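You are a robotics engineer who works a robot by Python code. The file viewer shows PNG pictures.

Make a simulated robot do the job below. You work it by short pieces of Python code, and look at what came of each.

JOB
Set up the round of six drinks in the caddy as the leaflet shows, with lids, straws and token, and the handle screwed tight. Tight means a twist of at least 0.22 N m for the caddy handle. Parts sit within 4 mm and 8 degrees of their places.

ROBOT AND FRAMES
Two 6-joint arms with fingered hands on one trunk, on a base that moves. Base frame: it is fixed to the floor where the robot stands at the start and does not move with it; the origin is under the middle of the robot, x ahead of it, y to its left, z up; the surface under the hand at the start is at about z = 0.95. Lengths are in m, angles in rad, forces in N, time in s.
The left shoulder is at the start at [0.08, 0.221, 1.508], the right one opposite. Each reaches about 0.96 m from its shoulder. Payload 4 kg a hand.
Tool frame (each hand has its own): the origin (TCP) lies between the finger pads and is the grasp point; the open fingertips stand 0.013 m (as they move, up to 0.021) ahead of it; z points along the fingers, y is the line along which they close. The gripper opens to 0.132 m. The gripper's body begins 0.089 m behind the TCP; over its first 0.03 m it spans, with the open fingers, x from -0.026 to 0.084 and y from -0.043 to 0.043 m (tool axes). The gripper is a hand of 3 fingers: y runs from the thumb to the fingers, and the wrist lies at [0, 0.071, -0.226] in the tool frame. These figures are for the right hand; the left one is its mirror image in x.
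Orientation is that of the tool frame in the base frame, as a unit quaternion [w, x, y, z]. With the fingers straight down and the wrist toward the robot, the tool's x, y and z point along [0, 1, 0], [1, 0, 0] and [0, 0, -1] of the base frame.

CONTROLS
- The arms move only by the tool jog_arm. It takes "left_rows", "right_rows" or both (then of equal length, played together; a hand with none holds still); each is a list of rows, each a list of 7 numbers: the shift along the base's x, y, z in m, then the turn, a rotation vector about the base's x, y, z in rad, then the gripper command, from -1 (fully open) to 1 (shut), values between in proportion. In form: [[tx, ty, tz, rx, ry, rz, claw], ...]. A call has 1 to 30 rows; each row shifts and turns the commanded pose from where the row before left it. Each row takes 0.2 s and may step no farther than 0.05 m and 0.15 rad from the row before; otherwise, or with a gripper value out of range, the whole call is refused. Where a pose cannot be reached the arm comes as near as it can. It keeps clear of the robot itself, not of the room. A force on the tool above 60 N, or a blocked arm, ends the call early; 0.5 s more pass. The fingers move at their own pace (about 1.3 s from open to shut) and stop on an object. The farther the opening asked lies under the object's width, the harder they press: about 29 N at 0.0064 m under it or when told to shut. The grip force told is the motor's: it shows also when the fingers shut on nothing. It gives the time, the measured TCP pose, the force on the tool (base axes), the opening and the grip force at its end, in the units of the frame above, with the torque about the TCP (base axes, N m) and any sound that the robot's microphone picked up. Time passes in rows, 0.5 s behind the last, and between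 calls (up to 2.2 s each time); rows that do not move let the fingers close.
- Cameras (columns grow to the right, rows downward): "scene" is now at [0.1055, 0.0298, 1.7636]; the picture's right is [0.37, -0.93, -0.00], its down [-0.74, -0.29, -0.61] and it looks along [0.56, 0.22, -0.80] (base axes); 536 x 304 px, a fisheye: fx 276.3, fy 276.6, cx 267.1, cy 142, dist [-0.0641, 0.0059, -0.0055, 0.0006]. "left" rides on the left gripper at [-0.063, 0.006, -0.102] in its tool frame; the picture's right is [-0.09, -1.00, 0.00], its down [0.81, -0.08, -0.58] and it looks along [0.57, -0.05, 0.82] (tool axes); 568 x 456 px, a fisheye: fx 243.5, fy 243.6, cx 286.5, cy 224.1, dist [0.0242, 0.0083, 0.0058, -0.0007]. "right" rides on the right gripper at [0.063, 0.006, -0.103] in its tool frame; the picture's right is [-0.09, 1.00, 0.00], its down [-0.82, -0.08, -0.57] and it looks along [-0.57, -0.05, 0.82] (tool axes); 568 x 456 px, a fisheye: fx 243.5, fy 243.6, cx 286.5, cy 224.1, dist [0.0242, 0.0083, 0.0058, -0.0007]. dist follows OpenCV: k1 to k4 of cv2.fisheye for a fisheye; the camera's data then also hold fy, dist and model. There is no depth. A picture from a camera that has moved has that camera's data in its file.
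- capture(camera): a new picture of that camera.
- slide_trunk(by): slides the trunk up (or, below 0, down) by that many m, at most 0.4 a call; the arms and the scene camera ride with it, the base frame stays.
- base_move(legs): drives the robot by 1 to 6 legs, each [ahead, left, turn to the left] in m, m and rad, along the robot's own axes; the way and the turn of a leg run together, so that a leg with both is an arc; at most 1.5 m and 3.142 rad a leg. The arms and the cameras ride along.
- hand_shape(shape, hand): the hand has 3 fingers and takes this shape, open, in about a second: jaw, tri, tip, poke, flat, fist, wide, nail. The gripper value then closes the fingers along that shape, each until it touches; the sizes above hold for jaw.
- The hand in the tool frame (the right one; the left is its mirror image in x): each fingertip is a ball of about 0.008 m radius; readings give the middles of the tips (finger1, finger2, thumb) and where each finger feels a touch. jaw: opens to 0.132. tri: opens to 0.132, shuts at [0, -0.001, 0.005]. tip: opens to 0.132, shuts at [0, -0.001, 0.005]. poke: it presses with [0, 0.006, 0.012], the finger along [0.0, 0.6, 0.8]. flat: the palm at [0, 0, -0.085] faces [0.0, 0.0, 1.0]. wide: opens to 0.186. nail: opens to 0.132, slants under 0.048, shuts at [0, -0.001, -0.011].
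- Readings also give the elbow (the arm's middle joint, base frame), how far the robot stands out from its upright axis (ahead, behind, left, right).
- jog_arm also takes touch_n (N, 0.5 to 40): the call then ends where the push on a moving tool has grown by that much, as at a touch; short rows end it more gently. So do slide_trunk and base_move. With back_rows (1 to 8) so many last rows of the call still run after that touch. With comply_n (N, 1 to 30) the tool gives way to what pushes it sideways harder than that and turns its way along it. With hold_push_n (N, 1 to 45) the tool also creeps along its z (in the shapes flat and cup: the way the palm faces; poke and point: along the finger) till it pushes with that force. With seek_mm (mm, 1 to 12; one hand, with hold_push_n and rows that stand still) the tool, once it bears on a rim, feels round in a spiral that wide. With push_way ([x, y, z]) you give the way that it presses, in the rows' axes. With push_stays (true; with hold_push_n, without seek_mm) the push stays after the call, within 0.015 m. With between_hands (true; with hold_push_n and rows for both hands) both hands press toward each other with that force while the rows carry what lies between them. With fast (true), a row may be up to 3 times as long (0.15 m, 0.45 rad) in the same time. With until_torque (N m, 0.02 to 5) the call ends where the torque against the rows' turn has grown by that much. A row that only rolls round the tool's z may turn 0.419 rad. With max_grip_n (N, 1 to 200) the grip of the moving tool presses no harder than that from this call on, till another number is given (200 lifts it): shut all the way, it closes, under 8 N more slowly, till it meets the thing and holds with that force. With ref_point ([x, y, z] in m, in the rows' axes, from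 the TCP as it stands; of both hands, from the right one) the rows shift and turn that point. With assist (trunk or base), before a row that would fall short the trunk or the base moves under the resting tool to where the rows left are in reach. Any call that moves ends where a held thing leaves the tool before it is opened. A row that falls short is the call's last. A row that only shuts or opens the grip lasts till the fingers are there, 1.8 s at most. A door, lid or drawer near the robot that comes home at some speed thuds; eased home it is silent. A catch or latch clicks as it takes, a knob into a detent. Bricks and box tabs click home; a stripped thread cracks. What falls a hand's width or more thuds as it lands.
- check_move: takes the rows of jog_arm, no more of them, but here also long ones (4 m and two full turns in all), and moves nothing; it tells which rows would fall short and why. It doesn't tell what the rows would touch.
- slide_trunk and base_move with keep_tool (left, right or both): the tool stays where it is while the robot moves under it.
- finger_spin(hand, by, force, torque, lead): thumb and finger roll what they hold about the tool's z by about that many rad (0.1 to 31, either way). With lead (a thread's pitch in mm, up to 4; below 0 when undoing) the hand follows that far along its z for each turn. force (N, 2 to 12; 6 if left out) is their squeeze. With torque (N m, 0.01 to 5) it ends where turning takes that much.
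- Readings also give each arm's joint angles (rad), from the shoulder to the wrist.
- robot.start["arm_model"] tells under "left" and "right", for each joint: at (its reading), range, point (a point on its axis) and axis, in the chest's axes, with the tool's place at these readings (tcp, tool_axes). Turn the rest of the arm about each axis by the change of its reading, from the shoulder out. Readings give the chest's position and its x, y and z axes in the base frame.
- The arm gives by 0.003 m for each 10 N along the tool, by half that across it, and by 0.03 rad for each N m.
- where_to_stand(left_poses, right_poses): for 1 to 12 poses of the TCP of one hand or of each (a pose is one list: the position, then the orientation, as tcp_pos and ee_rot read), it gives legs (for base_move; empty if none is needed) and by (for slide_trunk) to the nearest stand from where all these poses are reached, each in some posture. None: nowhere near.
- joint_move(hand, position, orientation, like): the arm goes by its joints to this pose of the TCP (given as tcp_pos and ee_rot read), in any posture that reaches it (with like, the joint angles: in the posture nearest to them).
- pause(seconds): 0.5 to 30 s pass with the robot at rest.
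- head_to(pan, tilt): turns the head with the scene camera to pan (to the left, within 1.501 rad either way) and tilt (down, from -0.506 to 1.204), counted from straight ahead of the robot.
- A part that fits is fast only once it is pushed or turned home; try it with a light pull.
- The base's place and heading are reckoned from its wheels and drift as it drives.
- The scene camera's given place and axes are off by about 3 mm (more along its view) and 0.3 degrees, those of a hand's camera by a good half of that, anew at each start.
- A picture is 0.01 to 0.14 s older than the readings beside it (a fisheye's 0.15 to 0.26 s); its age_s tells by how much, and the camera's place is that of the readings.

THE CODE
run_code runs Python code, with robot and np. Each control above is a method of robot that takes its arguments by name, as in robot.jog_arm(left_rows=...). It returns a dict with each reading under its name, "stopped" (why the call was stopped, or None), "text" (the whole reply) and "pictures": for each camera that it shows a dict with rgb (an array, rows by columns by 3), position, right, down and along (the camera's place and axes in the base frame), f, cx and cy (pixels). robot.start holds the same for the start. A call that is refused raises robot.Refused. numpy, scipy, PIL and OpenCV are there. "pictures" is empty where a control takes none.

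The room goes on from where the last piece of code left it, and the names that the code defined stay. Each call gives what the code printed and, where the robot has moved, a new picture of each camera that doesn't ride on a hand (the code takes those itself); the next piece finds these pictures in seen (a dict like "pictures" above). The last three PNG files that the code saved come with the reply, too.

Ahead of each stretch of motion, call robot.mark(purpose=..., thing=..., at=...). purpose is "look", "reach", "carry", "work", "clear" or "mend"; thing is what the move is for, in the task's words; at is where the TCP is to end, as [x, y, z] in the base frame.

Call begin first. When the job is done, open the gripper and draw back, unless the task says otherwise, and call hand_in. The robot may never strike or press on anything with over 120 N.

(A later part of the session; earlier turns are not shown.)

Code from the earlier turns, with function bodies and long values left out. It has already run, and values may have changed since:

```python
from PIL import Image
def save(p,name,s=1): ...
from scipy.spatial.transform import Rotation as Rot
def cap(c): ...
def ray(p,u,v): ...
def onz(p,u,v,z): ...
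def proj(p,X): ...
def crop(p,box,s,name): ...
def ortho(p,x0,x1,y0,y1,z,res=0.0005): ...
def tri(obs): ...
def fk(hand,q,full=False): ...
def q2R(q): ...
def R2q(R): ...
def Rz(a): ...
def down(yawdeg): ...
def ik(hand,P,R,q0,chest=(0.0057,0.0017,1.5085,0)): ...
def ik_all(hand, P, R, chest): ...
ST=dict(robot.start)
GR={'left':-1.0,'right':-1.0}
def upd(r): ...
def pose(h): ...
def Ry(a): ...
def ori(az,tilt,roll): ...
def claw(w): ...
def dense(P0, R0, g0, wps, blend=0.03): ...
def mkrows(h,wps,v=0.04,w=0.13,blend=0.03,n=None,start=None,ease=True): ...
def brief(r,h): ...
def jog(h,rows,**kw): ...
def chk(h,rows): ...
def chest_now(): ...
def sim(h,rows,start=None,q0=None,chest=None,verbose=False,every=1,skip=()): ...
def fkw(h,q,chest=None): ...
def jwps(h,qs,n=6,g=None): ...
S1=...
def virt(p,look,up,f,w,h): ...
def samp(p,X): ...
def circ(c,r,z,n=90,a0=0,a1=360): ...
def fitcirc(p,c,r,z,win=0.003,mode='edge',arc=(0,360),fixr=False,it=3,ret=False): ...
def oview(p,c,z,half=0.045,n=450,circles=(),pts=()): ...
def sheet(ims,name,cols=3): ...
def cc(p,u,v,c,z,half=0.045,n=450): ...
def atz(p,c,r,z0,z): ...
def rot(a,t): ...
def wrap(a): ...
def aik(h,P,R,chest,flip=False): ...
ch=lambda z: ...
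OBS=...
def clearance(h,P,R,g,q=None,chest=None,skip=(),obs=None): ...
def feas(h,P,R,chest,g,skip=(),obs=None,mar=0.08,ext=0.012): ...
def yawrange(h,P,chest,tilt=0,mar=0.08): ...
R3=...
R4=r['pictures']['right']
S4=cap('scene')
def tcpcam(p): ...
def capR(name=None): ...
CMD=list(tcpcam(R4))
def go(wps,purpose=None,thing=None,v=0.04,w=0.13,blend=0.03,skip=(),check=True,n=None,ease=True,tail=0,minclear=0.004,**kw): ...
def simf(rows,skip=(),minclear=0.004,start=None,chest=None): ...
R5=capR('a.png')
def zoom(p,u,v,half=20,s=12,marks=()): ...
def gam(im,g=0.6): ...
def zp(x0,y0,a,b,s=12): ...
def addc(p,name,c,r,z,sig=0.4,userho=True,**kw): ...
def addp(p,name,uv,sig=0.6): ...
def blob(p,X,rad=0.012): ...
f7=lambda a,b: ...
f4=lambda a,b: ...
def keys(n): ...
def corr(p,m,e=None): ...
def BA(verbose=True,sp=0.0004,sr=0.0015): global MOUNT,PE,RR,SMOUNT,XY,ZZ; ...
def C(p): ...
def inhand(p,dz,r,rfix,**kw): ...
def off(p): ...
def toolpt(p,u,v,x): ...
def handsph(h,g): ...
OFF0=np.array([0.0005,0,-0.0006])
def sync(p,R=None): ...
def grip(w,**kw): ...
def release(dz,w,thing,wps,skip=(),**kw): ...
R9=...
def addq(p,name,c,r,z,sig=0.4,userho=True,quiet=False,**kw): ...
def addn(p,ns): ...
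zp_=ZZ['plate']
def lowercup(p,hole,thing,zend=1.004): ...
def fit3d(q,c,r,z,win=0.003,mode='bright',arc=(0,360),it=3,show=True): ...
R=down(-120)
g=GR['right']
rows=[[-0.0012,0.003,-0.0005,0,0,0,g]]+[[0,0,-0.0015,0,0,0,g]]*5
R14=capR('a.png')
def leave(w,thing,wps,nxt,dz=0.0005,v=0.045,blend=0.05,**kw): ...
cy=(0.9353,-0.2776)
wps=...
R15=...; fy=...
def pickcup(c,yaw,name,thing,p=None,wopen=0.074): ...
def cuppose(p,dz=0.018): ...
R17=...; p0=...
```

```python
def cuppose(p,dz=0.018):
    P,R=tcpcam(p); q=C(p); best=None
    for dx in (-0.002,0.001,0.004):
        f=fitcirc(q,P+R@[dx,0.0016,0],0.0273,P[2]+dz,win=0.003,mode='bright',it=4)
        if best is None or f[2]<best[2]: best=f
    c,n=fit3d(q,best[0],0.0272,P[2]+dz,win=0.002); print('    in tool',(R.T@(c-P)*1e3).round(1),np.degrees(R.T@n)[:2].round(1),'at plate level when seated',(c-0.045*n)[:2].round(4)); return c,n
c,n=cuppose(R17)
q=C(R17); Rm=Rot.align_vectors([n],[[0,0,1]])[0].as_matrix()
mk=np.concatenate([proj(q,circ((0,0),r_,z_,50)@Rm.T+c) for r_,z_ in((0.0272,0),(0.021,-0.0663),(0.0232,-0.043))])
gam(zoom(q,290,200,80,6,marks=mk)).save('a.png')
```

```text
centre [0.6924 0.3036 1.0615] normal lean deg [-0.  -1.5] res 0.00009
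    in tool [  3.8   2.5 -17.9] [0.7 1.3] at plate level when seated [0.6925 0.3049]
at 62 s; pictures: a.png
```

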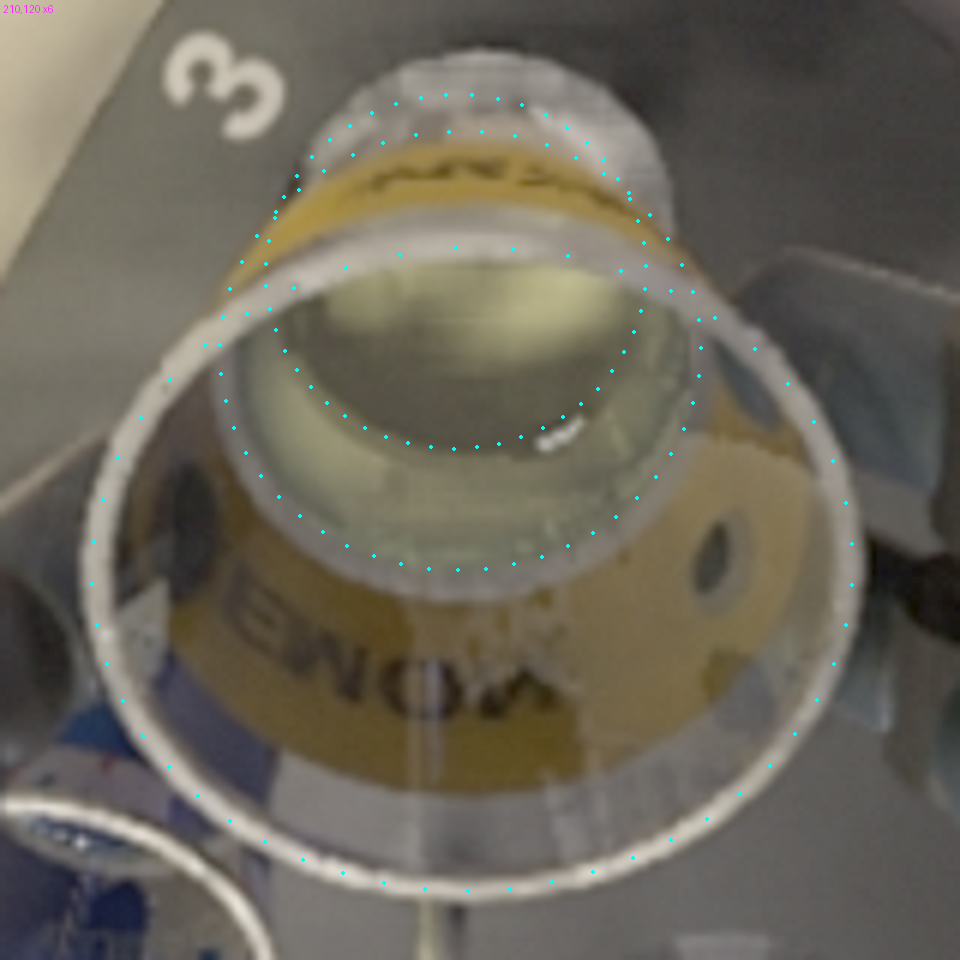

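```python
def lowercup(p,shift,thing,ztcp_seat=1.0085):
    o=off(p); R=CMD[1].copy(); P0=CMD[0].copy(); t=P0[:2]+shift; dzs=ztcp_seat-1.0085
    zs=[z+dzs for z in (1.040,1.035,1.030,1.025,1.020,1.016,1.013,1.011,1.009,1.007,1.005,1.003) if z+dzs<P0[2]+o[2]-0.002]
    rows=[]; prev=P0
    for z in zs:
        P=np.r_[t,z-o[2]]; rows.append([*map(float,P-prev),0,0,0,GR['right']]); prev=P
    robot.mark(purpose='carry',thing=thing,at=[float(t[0]),float(t[1]),ztcp_seat])
    r=jog('right',rows,touch_n=3.5); CMD[0]=prev
    p2=capR()
    if r['stopped']: sync(p2,R)
    return p2
R18=lowercup(R17,np.array([0.6899,0.3038])-[0.6925,0.3049],'yellow drink'); save(R18,'a.png',2)
cuppose(R18); print(blob(C(R18),blob(C(R18),[*XY['n3'],zp_])),XY['n3'])
```

```text
right stop: stopped in row 11 (right hand): the force on the tool changed by as much as was asked; the commanded pose now lies on the row's line, as far along as the tool got pos [0.6864 0.3054 1.0121] z [-0.001  0.002 -1.   ] F [-0.7, 2.8, 0.4] T [0.04, -0.05, -0.01] w 0.0423 gf 7.9 q [-0.21 -0.1   0.    2.1   0.34 -1.38  2.66] chest z 1.5082 t 64.8
    right joints allow a turn about the tool's z of: [0.175, -1.047] | stopped in row 11 (right hand): the force on the tool changed by as much as was asked; the commanded pose now lies on the row's line, as far along as the tool got | right_touch: [[0.0103, 0.0242, 0.0058], [-0.0109, 0.0222, 0.0053], [0.0009, -0.0227, 0.0028]]
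cam-tcp [0.6874 0.3052 1.0105] minus reading [ 1.  -0.2 -1.6] minus cmd [0.7 0.3 6.1] rot vs read/cmd (mrad) [-0.   1.7  0.8] [ 2.5  3.  -2.5]
centre [0.69   0.3007 1.0284] normal lean deg [ 1.9 -2.9] res 0.00006
    in tool [  4.6   2.2 -17.9] [3.  1.3] at plate level when seated [0.6885 0.3029]
[0.7255 0.3145 0.9822] [0.7239 0.3131]
at 65 s; pictures: scene, a.png
```

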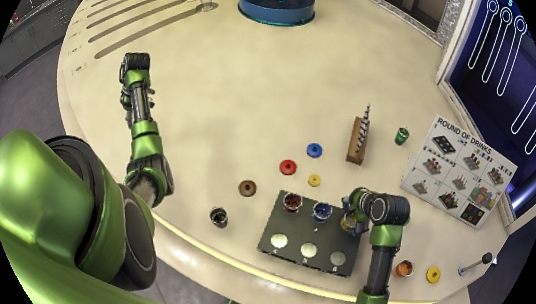

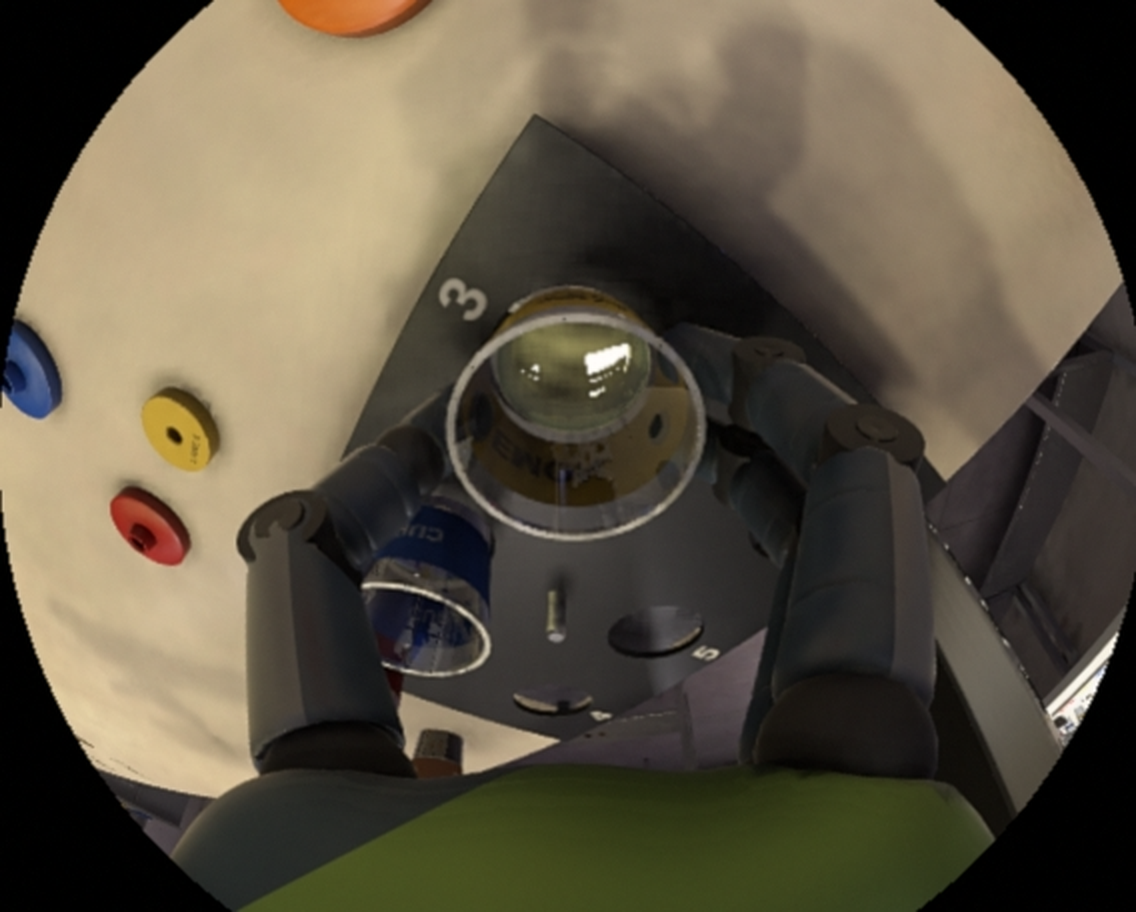

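```python
def vray(p,look,up,f,w,h,U,V):
    z=np.array(look,float)-p['position']; z/=np.linalg.norm(z); x=np.cross(z,up); x/=np.linalg.norm(x); y=np.cross(z,x)
    return proj(p,p['position']+z+(U-w/2)/f*x+(V-h/2)/f*y)
tops=[(397,284),(488,254),(574,228),(654,202),(729,179),(800,156)]; bots=[(418,655),(503,620),(583,583),(658,548),(728,516),(794,486)]
tu=[vray(R3,[1.04,0.43,1.02],[0,0,1],2200,1300,900,*t) for t in tops]; bu=[vray(R3,[1.04,0.43,1.02],[0,0,1],2200,1300,900,*t) for t in bots]
sheet([zoom(S4,358,130,32,10),zoom(S4,402,135,32,10)],'a.png')
Image.fromarray(virt(C(R5),[1.04,0.43,1.02],[0,0,1],2000,1300,800)).save('b.png')
for z in (1.07,1.075,1.08): print(z,[onz(C(R4),*u,z)[:2].round(4).tolist() for u in tu],onz(C(S4),368.5,104,z))
for z in (0.98,0.985): print(z,[onz(C(R4),*u,z)[:2].round(4).tolist() for u in bu],onz(C(S4),357,151.5,z))
print('leaf corners',onz(C(R4),172,182,0.95),onz(C(R5),97,214,0.95),onz(C(S4),400,186.5,0.95))
```

```text
1.07 [[0.9755, 0.461], [1.008, 0.4707], [1.0401, 0.4786], [1.0727, 0.488], [1.1046, 0.4962], [1.1375, 0.5056]] [1.1236 0.444  1.07  ]
1.075 [[0.9702, 0.4484], [1.002, 0.4579], [1.0332, 0.4656], [1.0651, 0.4748], [1.0963, 0.4828], [1.1284, 0.492]] [1.1178 0.4433 1.075 ]
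1.08 [[0.9649, 0.4358], [0.9959, 0.445], [1.0264, 0.4526], [1.0575, 0.4616], [1.0879, 0.4694], [1.1192, 0.4783]] [1.112  0.4426 1.08  ]
0.98 [[0.9573, 0.4166], [0.9861, 0.4226], [1.016, 0.4309], [1.046, 0.4393], [1.0755, 0.4472], [1.1048, 0.455]] [0.9615 0.3992 0.98  ]
0.985 [[0.9539, 0.4085], [0.9822, 0.4144], [1.0116, 0.4225], [1.0411, 0.4308], [1.0701, 0.4386], [1.099, 0.4463]] [0.9574 0.3989 0.985 ]
leaf corners [0.9378 0.1954 0.95  ] [0.9356 0.1969 0.95  ] [0.943  0.1891 0.95  ]
at 65 s; pictures: a.png, b.png
```

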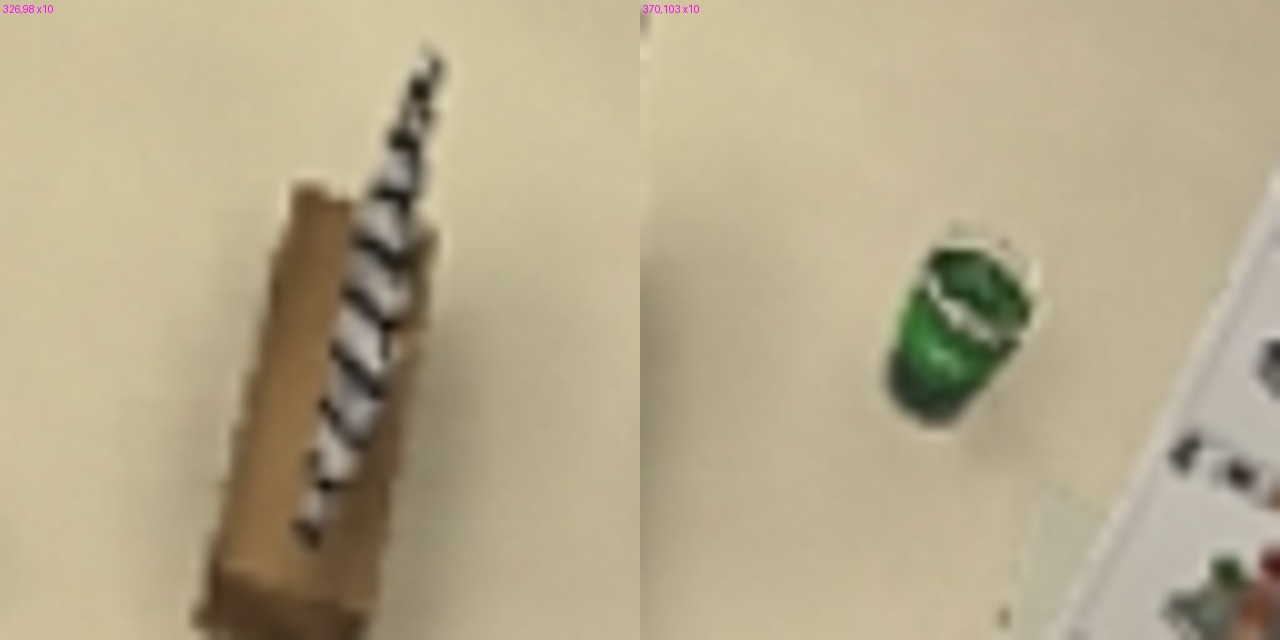

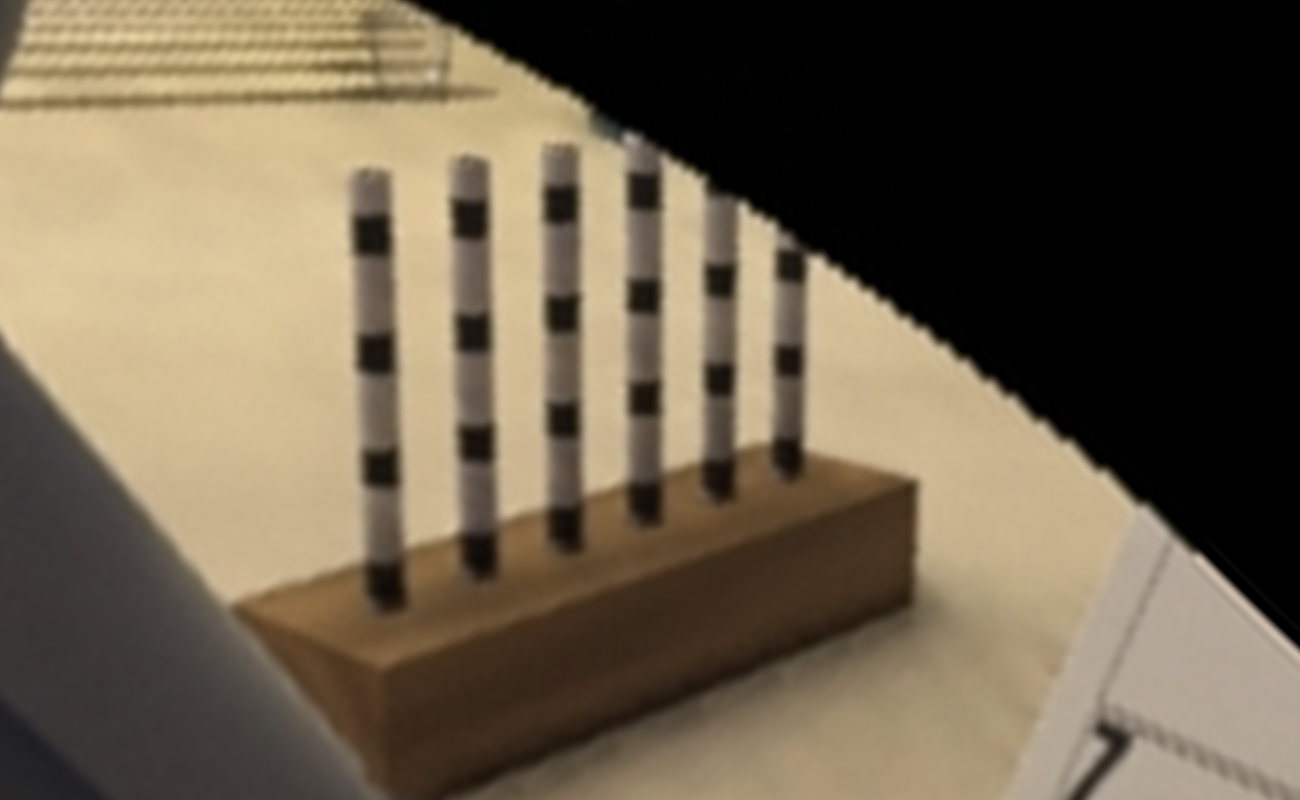

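```python
print('prop',onz(C(R9),52.5,189,0.95),onz(C(R9),169,179,0.95),onz(C(R15),281,215,0.95))
print('TL',tri([(C(S4),436.5,114.2),(S1,316,32.3)]))
Image.fromarray(virt(C(R15),[1.04,-0.2,1.03],[0,0,1],600,800,800)).save('a.png')
Image.fromarray(virt(C(R9),[1.04,-0.22,1.03],[0,0,1],900,800,800)).save('b.png')
S6=cap('scene'); crop(S6,(385,100,465,200),10,'c.png')
```

```text
prop [ 1.1455 -0.2114  0.95  ] [ 0.9569 -0.2197  0.95  ] [ 0.9557 -0.2121  0.95  ]
TL (array([1.0695, 0.2031, 1.2228]), [array([-0.2,  0.3]), array([ 0.1, -0.2])])
at 65 s; pictures: a.png, b.png, c.png
```

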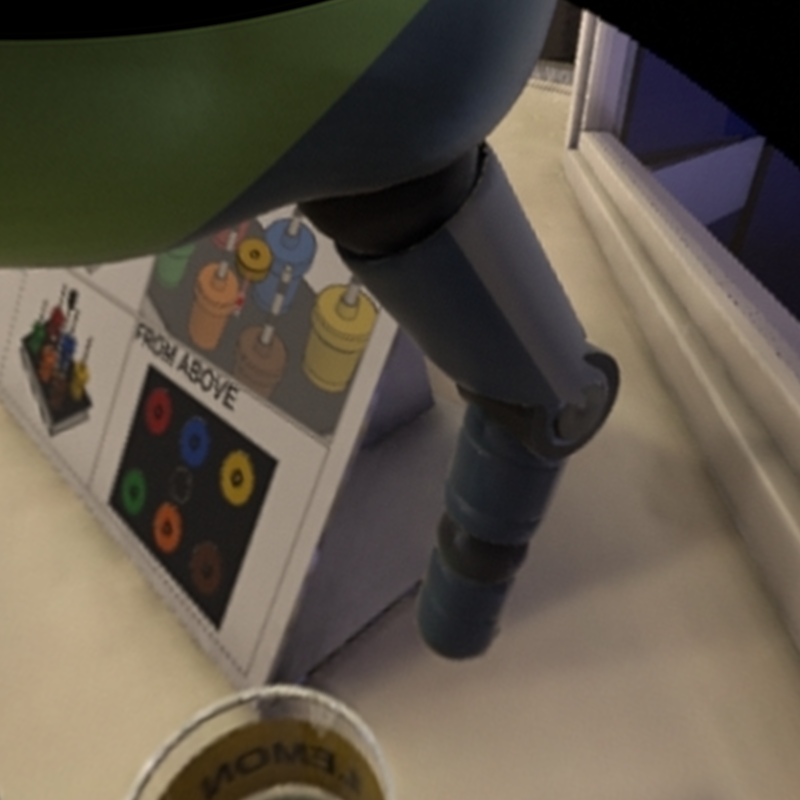

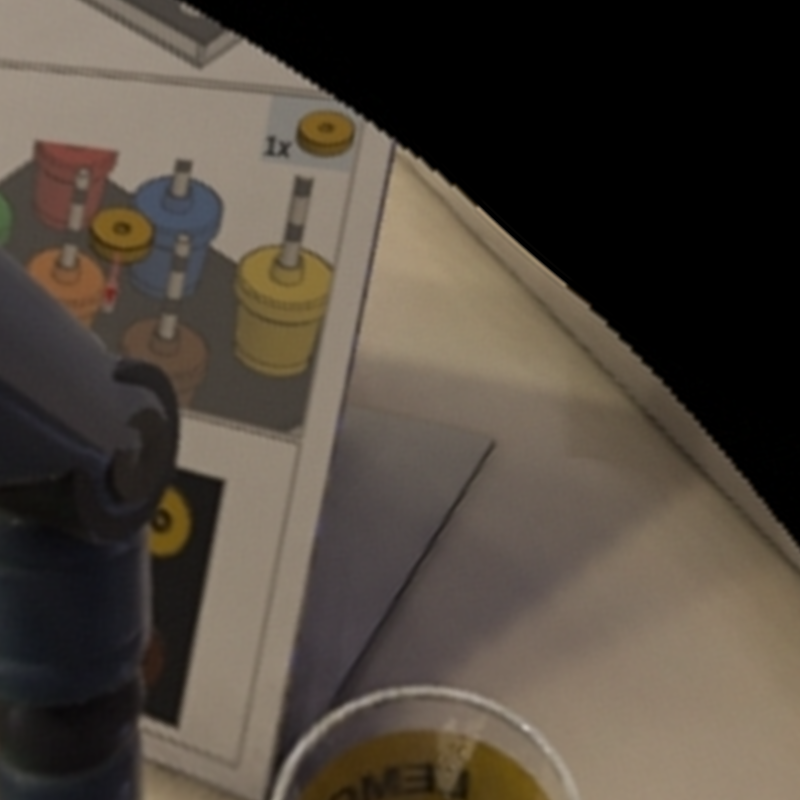

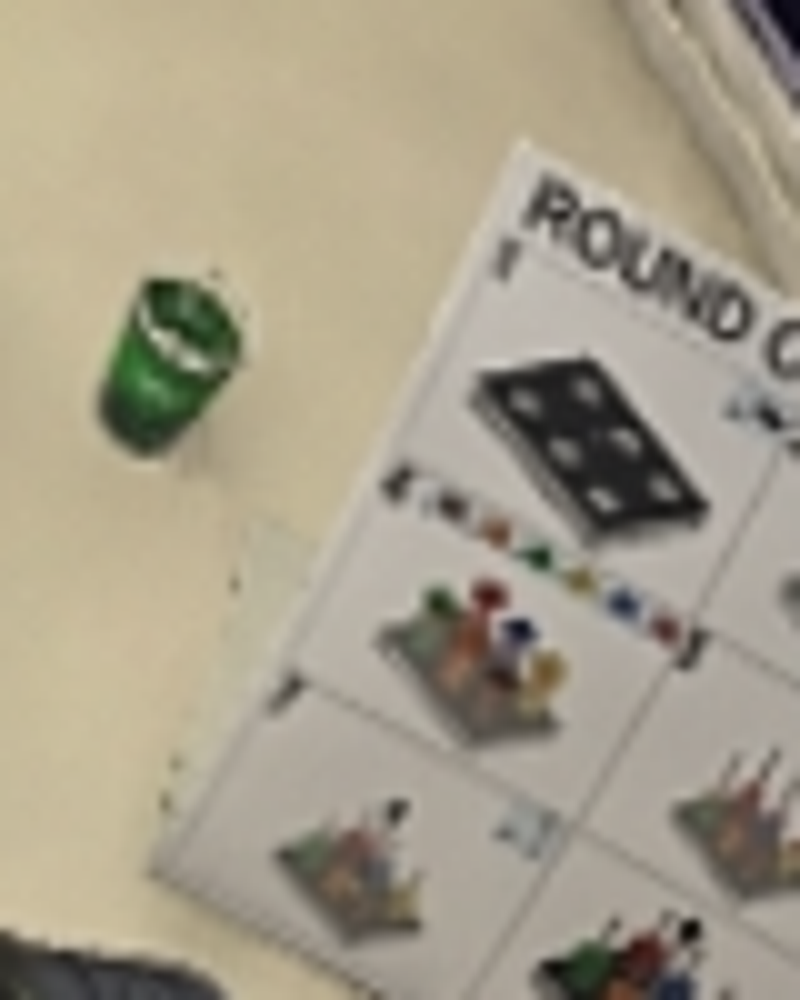

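```python
BL,BR,TR,TL=map(np.array,[(0.937,0.197,0.95),(0.958,-0.224,0.95),(1.096,-0.212,1.217),(1.073,0.206,1.22)])
LEAF=np.array([(BL*(1-a)+BR*a)*(1-b)+(TL*(1-a)+TR*a)*b for a in np.linspace(0,1,36) for b in np.linspace(0,1,26)])
SP=[np.array([0.9535,0.404])+i*np.array([0.029,0.0077]) for i in range(6)]
for i in range(6): OBS['s%d'%i]=(*SP[i],0.005,1.092)
OBS['yellow']=(*XY['H3'],0.028,1.028)
ch0=chest_now(); res=[]
for cz in (1.508,1.46,1.42):
  chest=(ch0[0],ch0[1],cz,ch0[3])
  for tilt in (35,45,55,65):
    for roll in (-60,-75,-90,-105,-120):
        for az in range(-30,11,5):
            f=feas('right',[1.143,0.268,1.0],ori(az,tilt,roll),chest,claw(0.074),skip=('green',),ext=0.01)
            if f and f[0]>0.015:
                pl=[a for a in range(20,121,10) if all((lambda g:g and g[0]>0.015)(feas('right',[*XY['H4'],z],ori(a,tilt,roll),(ch0[0],ch0[1],1.508,ch0[3]),claw(0.066))) for z in (1.008,1.09))]
                res.append((cz,tilt,roll,az,round(f[0],3),round(f[1][1],2),round(f[1][3],3),pl))
for r in res: print(r)
```

```text
70, 80, 90])
(1.46, 65, -75, -15, np.float64(0.029), np.float64(0.67), np.float64(0.022), [20, 30, 40, 50, 60, 70, 80, 90])
(1.46, 65, -75, -10, np.float64(0.024), np.float64(0.69), np.float64(0.023), [20, 30, 40, 50, 60, 70, 80, 90])
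(1.46, 65, -90, -25, np.float64(0.029), np.float64(0.51), np.float64(0.01), [20, 30, 40, 50, 60, 70, 80, 90])
(1.46, 65, -90, -20, np.float64(0.029), np.float64(0.6), np.float64(0.016), [20, 30, 40, 50, 60, 70, 80, 90])
(1.46, 65, -90, -15, np.float64(0.029), np.float64(0.65), np.float64(0.02), [20, 30, 40, 50, 60, 70, 80, 90])
(1.46, 65, -90, -10, np.float64(0.024), np.float64(0.67), np.float64(0.022), [20, 30, 40, 50, 60, 70, 80, 90])
(1.46, 65, -105, -15, np.float64(0.019), np.float64(0.6), np.float64(0.016), [40, 50, 60, 70, 80, 90])
(1.46, 65, -105, -10, np.float64(0.019), np.float64(0.63), np.float64(0.018), [40, 50, 60, 70, 80, 90])
(1.42, 35, -90, -30, np.float64(0.031), np.float64(0.53), np.float64(0.011), [20, 30, 40, 50, 60, 70])
(1.42, 35, -90, -25, np.float64(0.021), np.float64(0.57), np.float64(0.014), [20, 30, 40, 50, 60, 70])
(1.42, 35, -105, -30, np.float64(0.025), np.float64(0.6), np.float64(0.016), [20, 30, 40, 50, 60, 70, 80])
(1.42, 35, -105, -25, np.float64(0.025), np.float64(0.65), np.float64(0.02), [20, 30, 40, 50, 60, 70, 80])
(1.42, 35, -105, -20, np.float64(0.022), np.float64(0.68), np.float64(0.022), [20, 30, 40, 50, 60, 70, 80])
(1.42, 35, -120, -30, np.float64(0.019), np.float64(0.09), np.float64(0.017), [30, 40, 50, 60, 70, 80, 90])
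(1.42, 35, -120, -25, np.float64(0.019), np.float64(0.34), np.float64(0.022), [30, 40, 50, 60, 70, 80, 90])
(1.42, 35, -120, -20, np.float64(0.019), np.float64(0.59), np.float64(0.026), [30, 40, 50, 60, 70, 80, 90])
(1.42, 35, -120, -15, np.float64(0.019), np.float64(0.74), np.float64(0.028), [30, 40, 50, 60, 70, 80, 90])
(1.42, 45, -60, -25, np.float64(0.023), np.float64(0.54), np.float64(0.012), [20, 30, 40, 50, 60, 70])
(1.42, 45, -60, -20, np.float64(0.02), np.float64(0.58), np.float64(0.014), [20, 30, 40, 50, 60, 70])
(1.42, 45, -75, -30, np.float64(0.03), np.float64(0.61), np.float64(0.017), [20, 30, 40, 50, 60, 70])
(1.42, 45, -75, -25, np.float64(0.03), np.float64(0.66), np.float64(0.021), [20, 30, 40, 50, 60, 70])
(1.42, 45, -75, -20, np.float64(0.024), np.float64(0.69), np.float64(0.023), [20, 30, 40, 50, 60, 70])
(1.42, 45, -90, -30, np.float64(0.03), np.float64(0.67), np.float64(0.022), [20, 30, 40, 50, 60, 70, 80])
(1.42, 45, -90, -25, np.float64(0.03), np.float64(0.72), np.float64(0.027), [20, 30, 40, 50, 60, 70, 80])
(1.42, 45, -90, -20, np.float64(0.03), np.float64(0.76), np.float64(0.03), [20, 30, 40, 50, 60, 70, 80])
(1.42, 45, -90, -15, np.float64(0.02), np.float64(0.77), np.float64(0.032), [20, 30, 40, 50, 60, 70, 80])
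(1.42, 45, -105, -30, np.float64(0.022), np.float64(0.52), np.float64(0.023), [20, 30, 40, 50, 60, 70, 80, 90])
(1.42, 45, -105, -25, np.float64(0.022), np.float64(0.75), np.float64(0.029), [20, 30, 40, 50, 60, 70, 80, 90])
(1.42, 45, -105, -20, np.float64(0.022), np.float64(0.79), np.float64(0.034), [20, 30, 40, 50, 60, 70, 80, 90])
(1.42, 45, -105, -15, np.float64(0.022), np.float64(0.81), np.float64(0.036), [20, 30, 40, 50, 60, 70, 80, 90])
(1.42, 45, -105, -10, np.float64(0.016), np.float64(0.82), np.float64(0.037), [20, 30, 40, 50, 60, 70, 80, 90])
(1.42, 45, -120, -25, np.float64(0.015), np.float64(0.18), np.float64(0.028), [30, 40, 50, 60, 70, 80, 90, 100])
(1.42, 45, -120, -20, np.float64(0.015), np.float64(0.55), np.float64(0.034), [30, 40, 50, 60, 70, 80, 90, 100])
(1.42, 45, -120, -15, np.float64(0.015), np.float64(0.83), np.float64(0.038), [30, 40, 50, 60, 70, 80, 90, 100])
(1.42, 45, -120, -10, np.float64(0.015), np.float64(0.85), np.float64(0.04), [30, 40, 50, 60, 70, 80, 90, 100])
(1.42, 55, -60, -30, np.float64(0.021), np.float64(0.63), np.float64(0.018), [20, 30, 40, 50, 60, 70, 80])
(1.42, 55, -60, -25, np.float64(0.021), np.float64(0.69), np.float64(0.024), [20, 30, 40, 50, 60, 70, 80])
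(1.42, 55, -60, -20, np.float64(0.021), np.float64(0.74), np.float64(0.028), [20, 30, 40, 50, 60, 70, 80])
(1.42, 55, -60, -15, np.float64(0.021), np.float64(0.77), np.float64(0.031), [20, 30, 40, 50, 60, 70, 80])
(1.42, 55, -60, -10, np.float64(0.017), np.float64(0.78), np.float64(0.032), [20, 30, 40, 50, 60, 70, 80])
(1.42, 55, -75, -30, np.float64(0.03), np.float64(0.69), np.float64(0.024), [20, 30, 40, 50, 60, 70, 80])
(1.42, 55, -75, -25, np.float64(0.03), np.float64(0.75), np.float64(0.03), [20, 30, 40, 50, 60, 70, 80])
(1.42, 55, -75, -20, np.float64(0.03), np.float64(0.79), np.float64(0.034), [20, 30, 40, 50, 60, 70, 80])
(1.42, 55, -75, -15, np.float64(0.028), np.float64(0.82), np.float64(0.037), [20, 30, 40, 50, 60, 70, 80])
(1.42, 55, -75, -10, np.float64(0.018), np.float64(0.83), np.float64(0.038), [20, 30, 40, 50, 60, 70, 80])
(1.42, 55, -90, -30, np.float64(0.029), np.float64(0.71), np.float64(0.026), [20, 30, 40, 50, 60, 70, 80, 90])
(1.42, 55, -90, -25, np.float64(0.029), np.float64(0.78), np.float64(0.032), [20, 30, 40, 50, 60, 70, 80, 90])
(1.42, 55, -90, -20, np.float64(0.029), np.float64(0.82), np.float64(0.037), [20, 30, 40, 50, 60, 70, 80, 90])
(1.42, 55, -90, -15, np.float64(0.029), np.float64(0.85), np.float64(0.04), [20, 30, 40, 50, 60, 70, 80, 90])
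(1.42, 55, -90, -10, np.float64(0.02), np.float64(0.86), np.float64(0.041), [20, 30, 40, 50, 60, 70, 80, 90])
(1.42, 55, -105, -30, np.float64(0.02), np.float64(0.26), np.float64(0.024), [30, 40, 50, 60, 70, 80, 90])
(1.42, 55, -105, -25, np.float64(0.02), np.float64(0.7), np.float64(0.031), [30, 40, 50, 60, 70, 80, 90])
(1.42, 55, -105, -20, np.float64(0.02), np.float64(0.82), np.float64(0.037), [30, 40, 50, 60, 70, 80, 90])
(1.42, 55, -105, -15, np.float64(0.02), np.float64(0.85), np.float64(0.041), [30, 40, 50, 60, 70, 80, 90])
(1.42, 55, -105, -10, np.float64(0.02), np.float64(0.87), np.float64(0.043), [30, 40, 50, 60, 70, 80, 90])
(1.42, 65, -60, -30, np.float64(0.019), np.float64(0.66), np.float64(0.021), [20, 30, 40, 50, 60, 70, 80])
(1.42, 65, -60, -25, np.float64(0.019), np.float64(0.74), np.float64(0.029), [20, 30, 40, 50, 60, 70, 80])
(1.42, 65, -60, -20, np.float64(0.019), np.float64(0.8), np.float64(0.034), [20, 30, 40, 50, 60, 70, 80])
(1.42, 65, -60, -15, np.float64(0.019), np.float64(0.83), np.float64(0.039), [20, 30, 40, 50, 60, 70, 80])
(1.42, 65, -60, -10, np.float64(0.019), np.float64(0.85), np.float64(0.041), [20, 30, 40, 50, 60, 70, 80])
(1.42, 65, -75, -30, np.float64(0.029), np.float64(0.69), np.float64(0.024), [20, 30, 40, 50, 60, 70, 80, 90])
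(1.42, 65, -75, -25, np.float64(0.029), np.float64(0.77), np.float64(0.031), [20, 30, 40, 50, 60, 70, 80, 90])
(1.42, 65, -75, -20, np.float64(0.029), np.float64(0.82), np.float64(0.037), [20, 30, 40, 50, 60, 70, 80, 90])
(1.42, 65, -75, -15, np.float64(0.029), np.float64(0.85), np.float64(0.041), [20, 30, 40, 50, 60, 70, 80, 90])
(1.42, 65, -75, -10, np.float64(0.024), np.float64(0.87), np.float64(0.043), [20, 30, 40, 50, 60, 70, 80, 90])
(1.42, 65, -90, -30, np.float64(0.029), np.float64(0.63), np.float64(0.022), [20, 30, 40, 50, 60, 70, 80, 90])
(1.42, 65, -90, -25, np.float64(0.029), np.float64(0.76), np.float64(0.03), [20, 30, 40, 50, 60, 70, 80, 90])
(1.42, 65, -90, -20, np.float64(0.029), np.float64(0.81), np.float64(0.036), [20, 30, 40, 50, 60, 70, 80, 90])
(1.42, 65, -90, -15, np.float64(0.029), np.float64(0.85), np.float64(0.04), [20, 30, 40, 50, 60, 70, 80, 90])
(1.42, 65, -90, -10, np.float64(0.024), np.float64(0.86), np.float64(0.042), [20, 30, 40, 50, 60, 70, 80, 90])
(1.42, 65, -105, -30, np.float64(0.019), np.float64(0.32), np.float64(0.017), [40, 50, 60, 70, 80, 90])
(1.42, 65, -105, -20, np.float64(0.019), np.float64(0.77), np.float64(0.032), [40, 50, 60, 70, 80, 90])
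(1.42, 65, -105, -15, np.float64(0.019), np.float64(0.82), np.float64(0.037), [40, 50, 60, 70, 80, 90])
(1.42, 65, -105, -10, np.float64(0.019), np.float64(0.84), np.float64(0.039), [40, 50, 60, 70, 80, 90])
at 65 s; pictures: none, as the robot has not moved
```

```python
RG=ori(-22,50,-90); cg=np.array([1.143,0.268]); PG=np.r_[cg,0.998]-0.005*RG[:,2]
A=PG-0.06*RG[:,2]+[0,0,0.015]; DZ=0.072
p0=CMD[0]+[0,0.003,0]
wps=[([p0[0],p0[1],1.085],down(-123),claw(0.068)),([0.86,0.30,1.135],ori(-15,25,-100),claw(0.076)),(A+[0,0,DZ],RG,claw(0.078))]
chl=(ch0[0],ch0[1],ch0[2]-DZ,ch0[3])
print(A,[clearance('right',A+[0,0,d],RG,claw(0.078),aik('right',A,RG,chl)[0],(ch0[0],ch0[1],ch0[2]-DZ+d,ch0[3]))['leaf'].round(3) for d in (0,0.04,DZ)])
GRs=GR['right']; GR['right']=claw(0.068); ok=simf(mkrows('right',wps,start=(p0,CMD[1]),blend=0.05),minclear=0.001); GR['right']=GRs
if ok:
    robot.mark(purpose='clear',thing='yellow drink',at=[float(p0[0]),float(p0[1]),1.085])
    jog('right',[[0,0.003,-0.001,0,0,0,GR['right']],[0,0,0,0,0,0,claw(0.068)]]); CMD[0]=CMD[0]+[0,0.003,-0.001]
    go(wps,'reach','green drink',v=0.045,blend=0.05,check=False)
    robot.mark(purpose='reach',thing='green drink',at=A.tolist())
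    r=upd(robot.slide_trunk(by=-DZ)); brief(r,'right'); CMD[0]=CMD[0]-[0,0,DZ]; print(ST['left_tcp_pos'])
    R19=capR('a.png'); fg=addq(R19,'rim_green0',cg,0.0272,1.0165,win=0.005,mode='bright'); fit3d(C(R19),fg[0],0.0272,1.0165)
```

```text
[1.0968 0.2867 1.0548] [np.float64(0.043), np.float64(0.032), np.float64(0.028)]
14 rows; joint margin 0.30  ext 0.085 elbow z 1.13 dq 0.15 {'leaf': (0.021, 11), 'yellow': (0.006, 0)}
right stop: None pos [0.6876 0.307  1.0101] z [ 0. -0. -1.] F [0.6, -0.2, -0.8] T [0.06, 0.01, 0.01] w 0.0666 gf 0.1 q [-0.21 -0.09  0.    2.09  0.33 -1.37  2.67] chest z 1.5078 t 66.1
    right joints allow a turn about the tool's z of: [0.175, -1.047]
right stop: None pos [1.0956 0.2872 1.1254] z [ 0.707 -0.289 -0.645] F [-0.5, 0.0, 0.0] T [-0.01, 0.0, 0.03] w 0.0773 gf 0.3 q [-0.07  0.61  0.    1.22  0.16 -0.79  1.89] chest z 1.5084 t 69.3
    right joints allow a turn about the tool's z of: [0.524, -2.269]
right stop: None pos [1.0975 0.2857 1.0558] z [ 0.708 -0.289 -0.644] F [-0.5, 0.7, 0.5] T [0.0, 0.03, -0.01] w 0.0773 gf 0.0 q [-0.07  0.61  0.    1.22  0.16 -0.79  1.89] chest z 1.4356 t 70.8
[0.5669, 1.0901, 1.0461]
cam-tcp [1.0988 0.2868 1.0545] minus reading [ 1.3  1.1 -1.3] minus cmd [ 2.   0.2 -0.3] rot vs read/cmd (mrad) [ 2.4  2.2 -0.6] [ 0.4  4.5 -1.9]
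rim_green0 [1.143  0.2709] r 0.0274 res 0.00011 d [-0.   2.9]
centre [1.1426 0.2709 1.017 ] normal lean deg [-0.5  0.3] res 0.00008
at 71 s; pictures: scene, a.png
```

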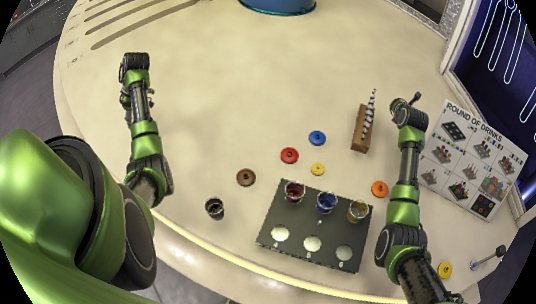

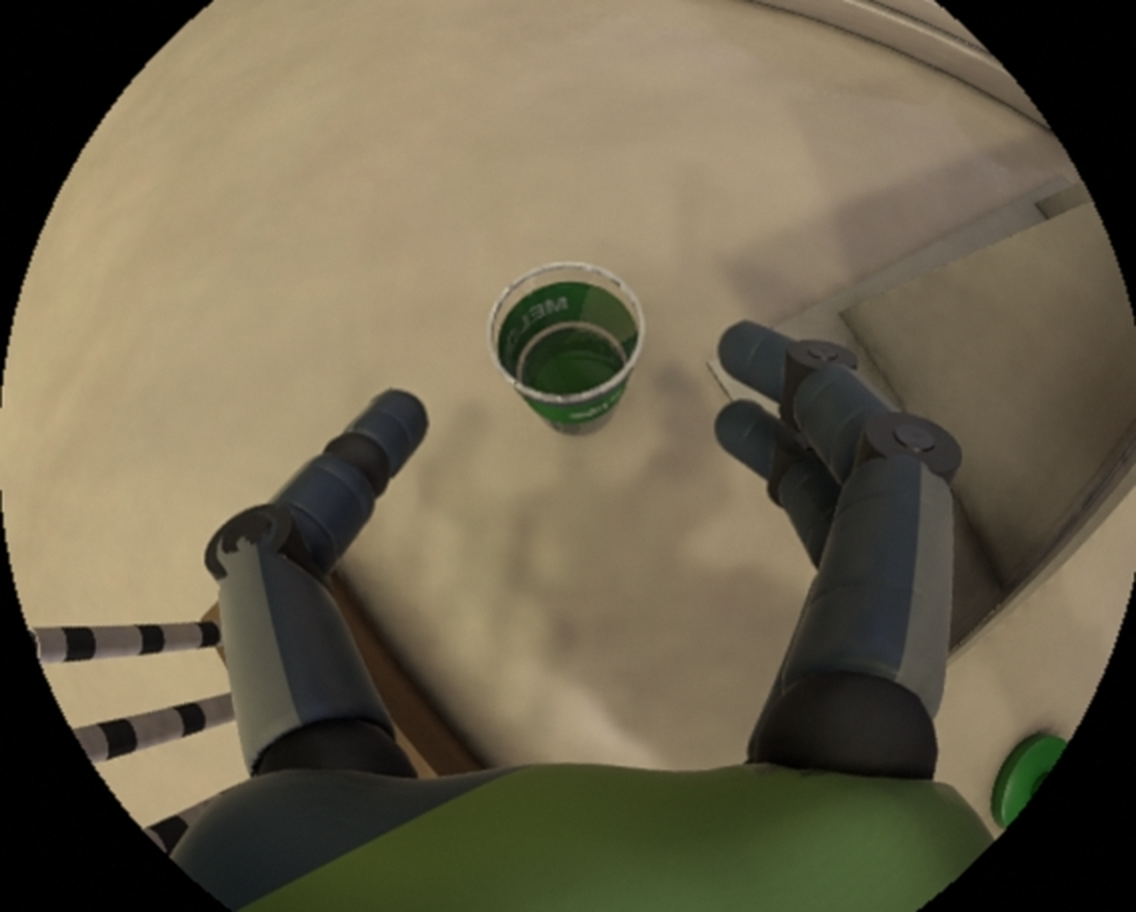

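```python
OBS['green']=(1.1428,0.2709,0.028,1.017)
t=np.r_[1.1428,0.2709,0.998]-0.005*RG[:,2]-0.0012*RG[:,1]-off(R19)
go([(t-0.02*RG[:,2]+[0,0,0.006],RG),(t,RG)],'reach','green drink',v=0.02,skip=('green',),blend=0.01)
grip(0.036,max_grip_n=8)
R20=capR('a.png')
def cuppose2(p,guess):
    P,R=tcpcam(p); q=C(p); best=None
    for d in ((0,0),(0.002,0),(-0.002,0),(0,0.002),(0,-0.002)):
        f=fitcirc(q,np.array(guess[:2])+d,0.0273,guess[2],win=0.003,mode='bright',it=4)
        if best is None or f[2]<best[2]: best=f
    c,n=fit3d(q,best[0],0.0272,guess[2],win=0.002); print('    in tool',(R.T@(c-P)*1e3).round(1),'at plate level when seated',(c-0.045*n)[:2].round(4)); return c,n,R.T@(c-P)
c,n,ctool=cuppose2(R20,(1.1428,0.2709,1.017))
```

```text
5 rows; joint margin 0.77  ext 0.031 elbow z 1.16 dq 0.11 {}
right stop: None pos [1.1389 0.2741 0.9997] z [ 0.707 -0.288 -0.646] F [0.3, -0.3, 0.6] T [-0.03, 0.03, 0.02] w 0.0773 gf 0.0 q [-0.03  0.74  0.    0.84  0.28 -0.55  1.74] chest z 1.4356 t 72.8
    right joints allow a turn about the tool's z of: [0.349, -1.047]
right stop: None pos [1.1363 0.275  1.0014] z [ 0.707 -0.288 -0.646] F [0.6, -0.4, 0.1] T [-0.02, -0.01, -0.02] w 0.0456 gf 7.9 q [-0.03  0.74  0.    0.85  0.28 -0.55  1.74] chest z 1.4356 t 73.9
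    right joints allow a turn about the tool's z of: [0.349, -1.047] | right_touch: [[0.0115, 0.0256, 0.0033], [-0.0105, 0.0238, 0.0051], [0.0004, -0.0243, 0.0034]]
cam-tcp [1.1392 0.2749 0.9997] minus reading [ 2.9 -0.1 -1.7] minus cmd [ 1.5  1.6 -1.8] rot vs read/cmd (mrad) [0.4 1.8 1.4] [ 1.3  5.4 -1. ]
centre [1.1412 0.2731 1.0183] normal lean deg [ 1.3 -0.9] res 0.00008
    in tool [ 15.7   0.9 -10.1] at plate level when seated [1.1401 0.2738]
at 74 s; pictures: scene, a.png
```

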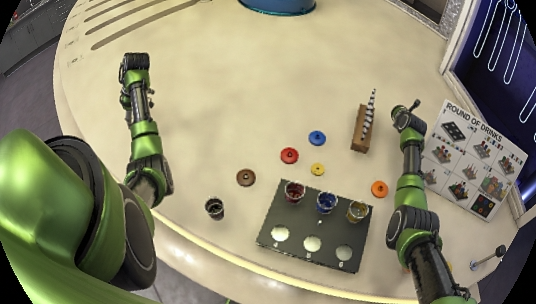

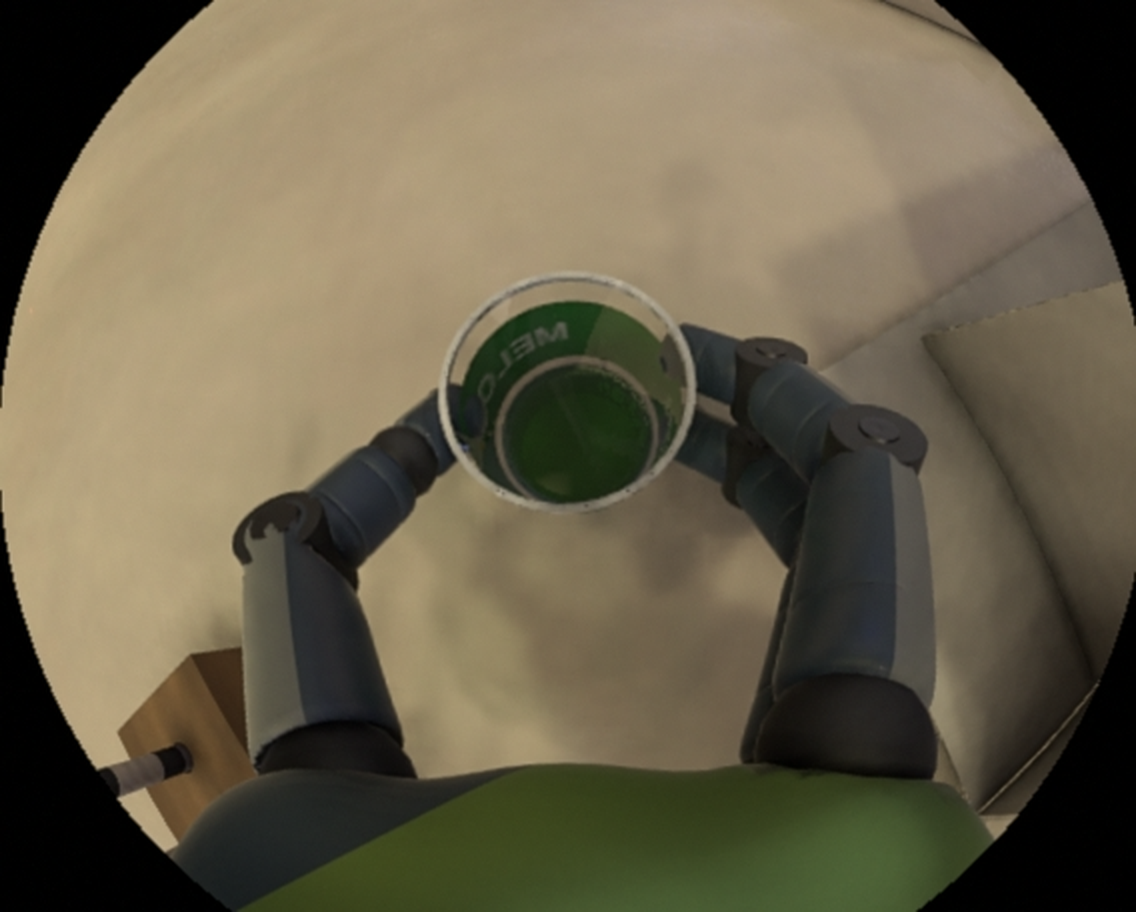

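```python
OBS.pop('green',None)
R4p=ori(50,50,-90); tt=np.r_[XY['H4'],0]-R4p@ctool; t=tt[:2]-OFF0[:2]
p0=CMD[0]+[0,0,DZ]
wps=[([1.04,0.30,1.105],ori(-20,50,-90)),([0.82,0.335,1.105],ori(5,50,-90)),([t[0]+0.03,t[1]-0.015,1.10],ori(45,50,-90)),([*t,1.085],R4p),([*t,1.045],R4p)]
if simf(mkrows('right',wps,start=(p0,CMD[1]),v=0.036),start=(p0,CMD[1]),chest=ch0):
    robot.mark(purpose='carry',thing='green drink',at=[float(t[0]),float(t[1]),1.045])
    r=upd(robot.slide_trunk(by=DZ)); brief(r,'right'); CMD[0]=p0
    go(wps,'carry','green drink',v=0.036,tail=2)
    R21=capR('a.png'); P,R=tcpcam(R21); c,n,ctool=cuppose2(R21,P+R@ctool)
    gam(oview(C(R21),(0.59,0.41),ZZ['plate'],0.14,1000,circles=[(XY['H%d'%i],0.0235,ZZ['plate']) for i in range(1,7)])).save('b.png')
```

```text
21 rows; joint margin 0.19  ext 0.046 elbow z 1.13 dq 0.21 {}
right stop: None pos [1.1367 0.2748 1.0723] z [ 0.707 -0.289 -0.645] F [0.8, -0.6, -1.0] T [-0.02, 0.0, 0.0] w 0.0431 gf 8.1 q [-0.03  0.73  0.    0.86  0.28 -0.56  1.75] chest z 1.5056 t 75.5
    right_touch: [[0.01, 0.024, 0.0033], [-0.0108, 0.0245, 0.0049], [0.0004, -0.0236, 0.0031]]
23 rows; joint margin 0.18  ext 0.049 elbow z 1.13 dq 0.21 {}
right stop: None pos [0.5256 0.4507 1.0449] z [ 0.494  0.585 -0.643] F [0.3, -0.3, -0.9] T [0.02, 0.02, 0.02] w 0.0431 gf 7.9 q [-0.73 -0.47  0.    2.26  0.75 -1.01  1.19] chest z 1.5058 t 80.5
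    right joints allow a turn about the tool's z of: [0.873, -5.061] | right_touch: [[0.0094, 0.0234, 0.0031], [-0.0106, 0.024, 0.0056], [0.0005, -0.0233, 0.0032]]
cam-tcp [0.5261 0.4507 1.0453] minus reading [0.5 0.  0.4] minus cmd [0.1 0.4 0.3] rot vs read/cmd (mrad) [ 0.6  2.1 -2.9] [-1.9 -1.3 -2.6]
centre [0.5251 0.4472 1.0641] normal lean deg [-4.8 -3.6] res 0.00004
    in tool [ 12.3   1.5 -14.6] at plate level when seated [0.5289 0.45  ]
at 80 s; pictures: scene, a.png, b.png
```

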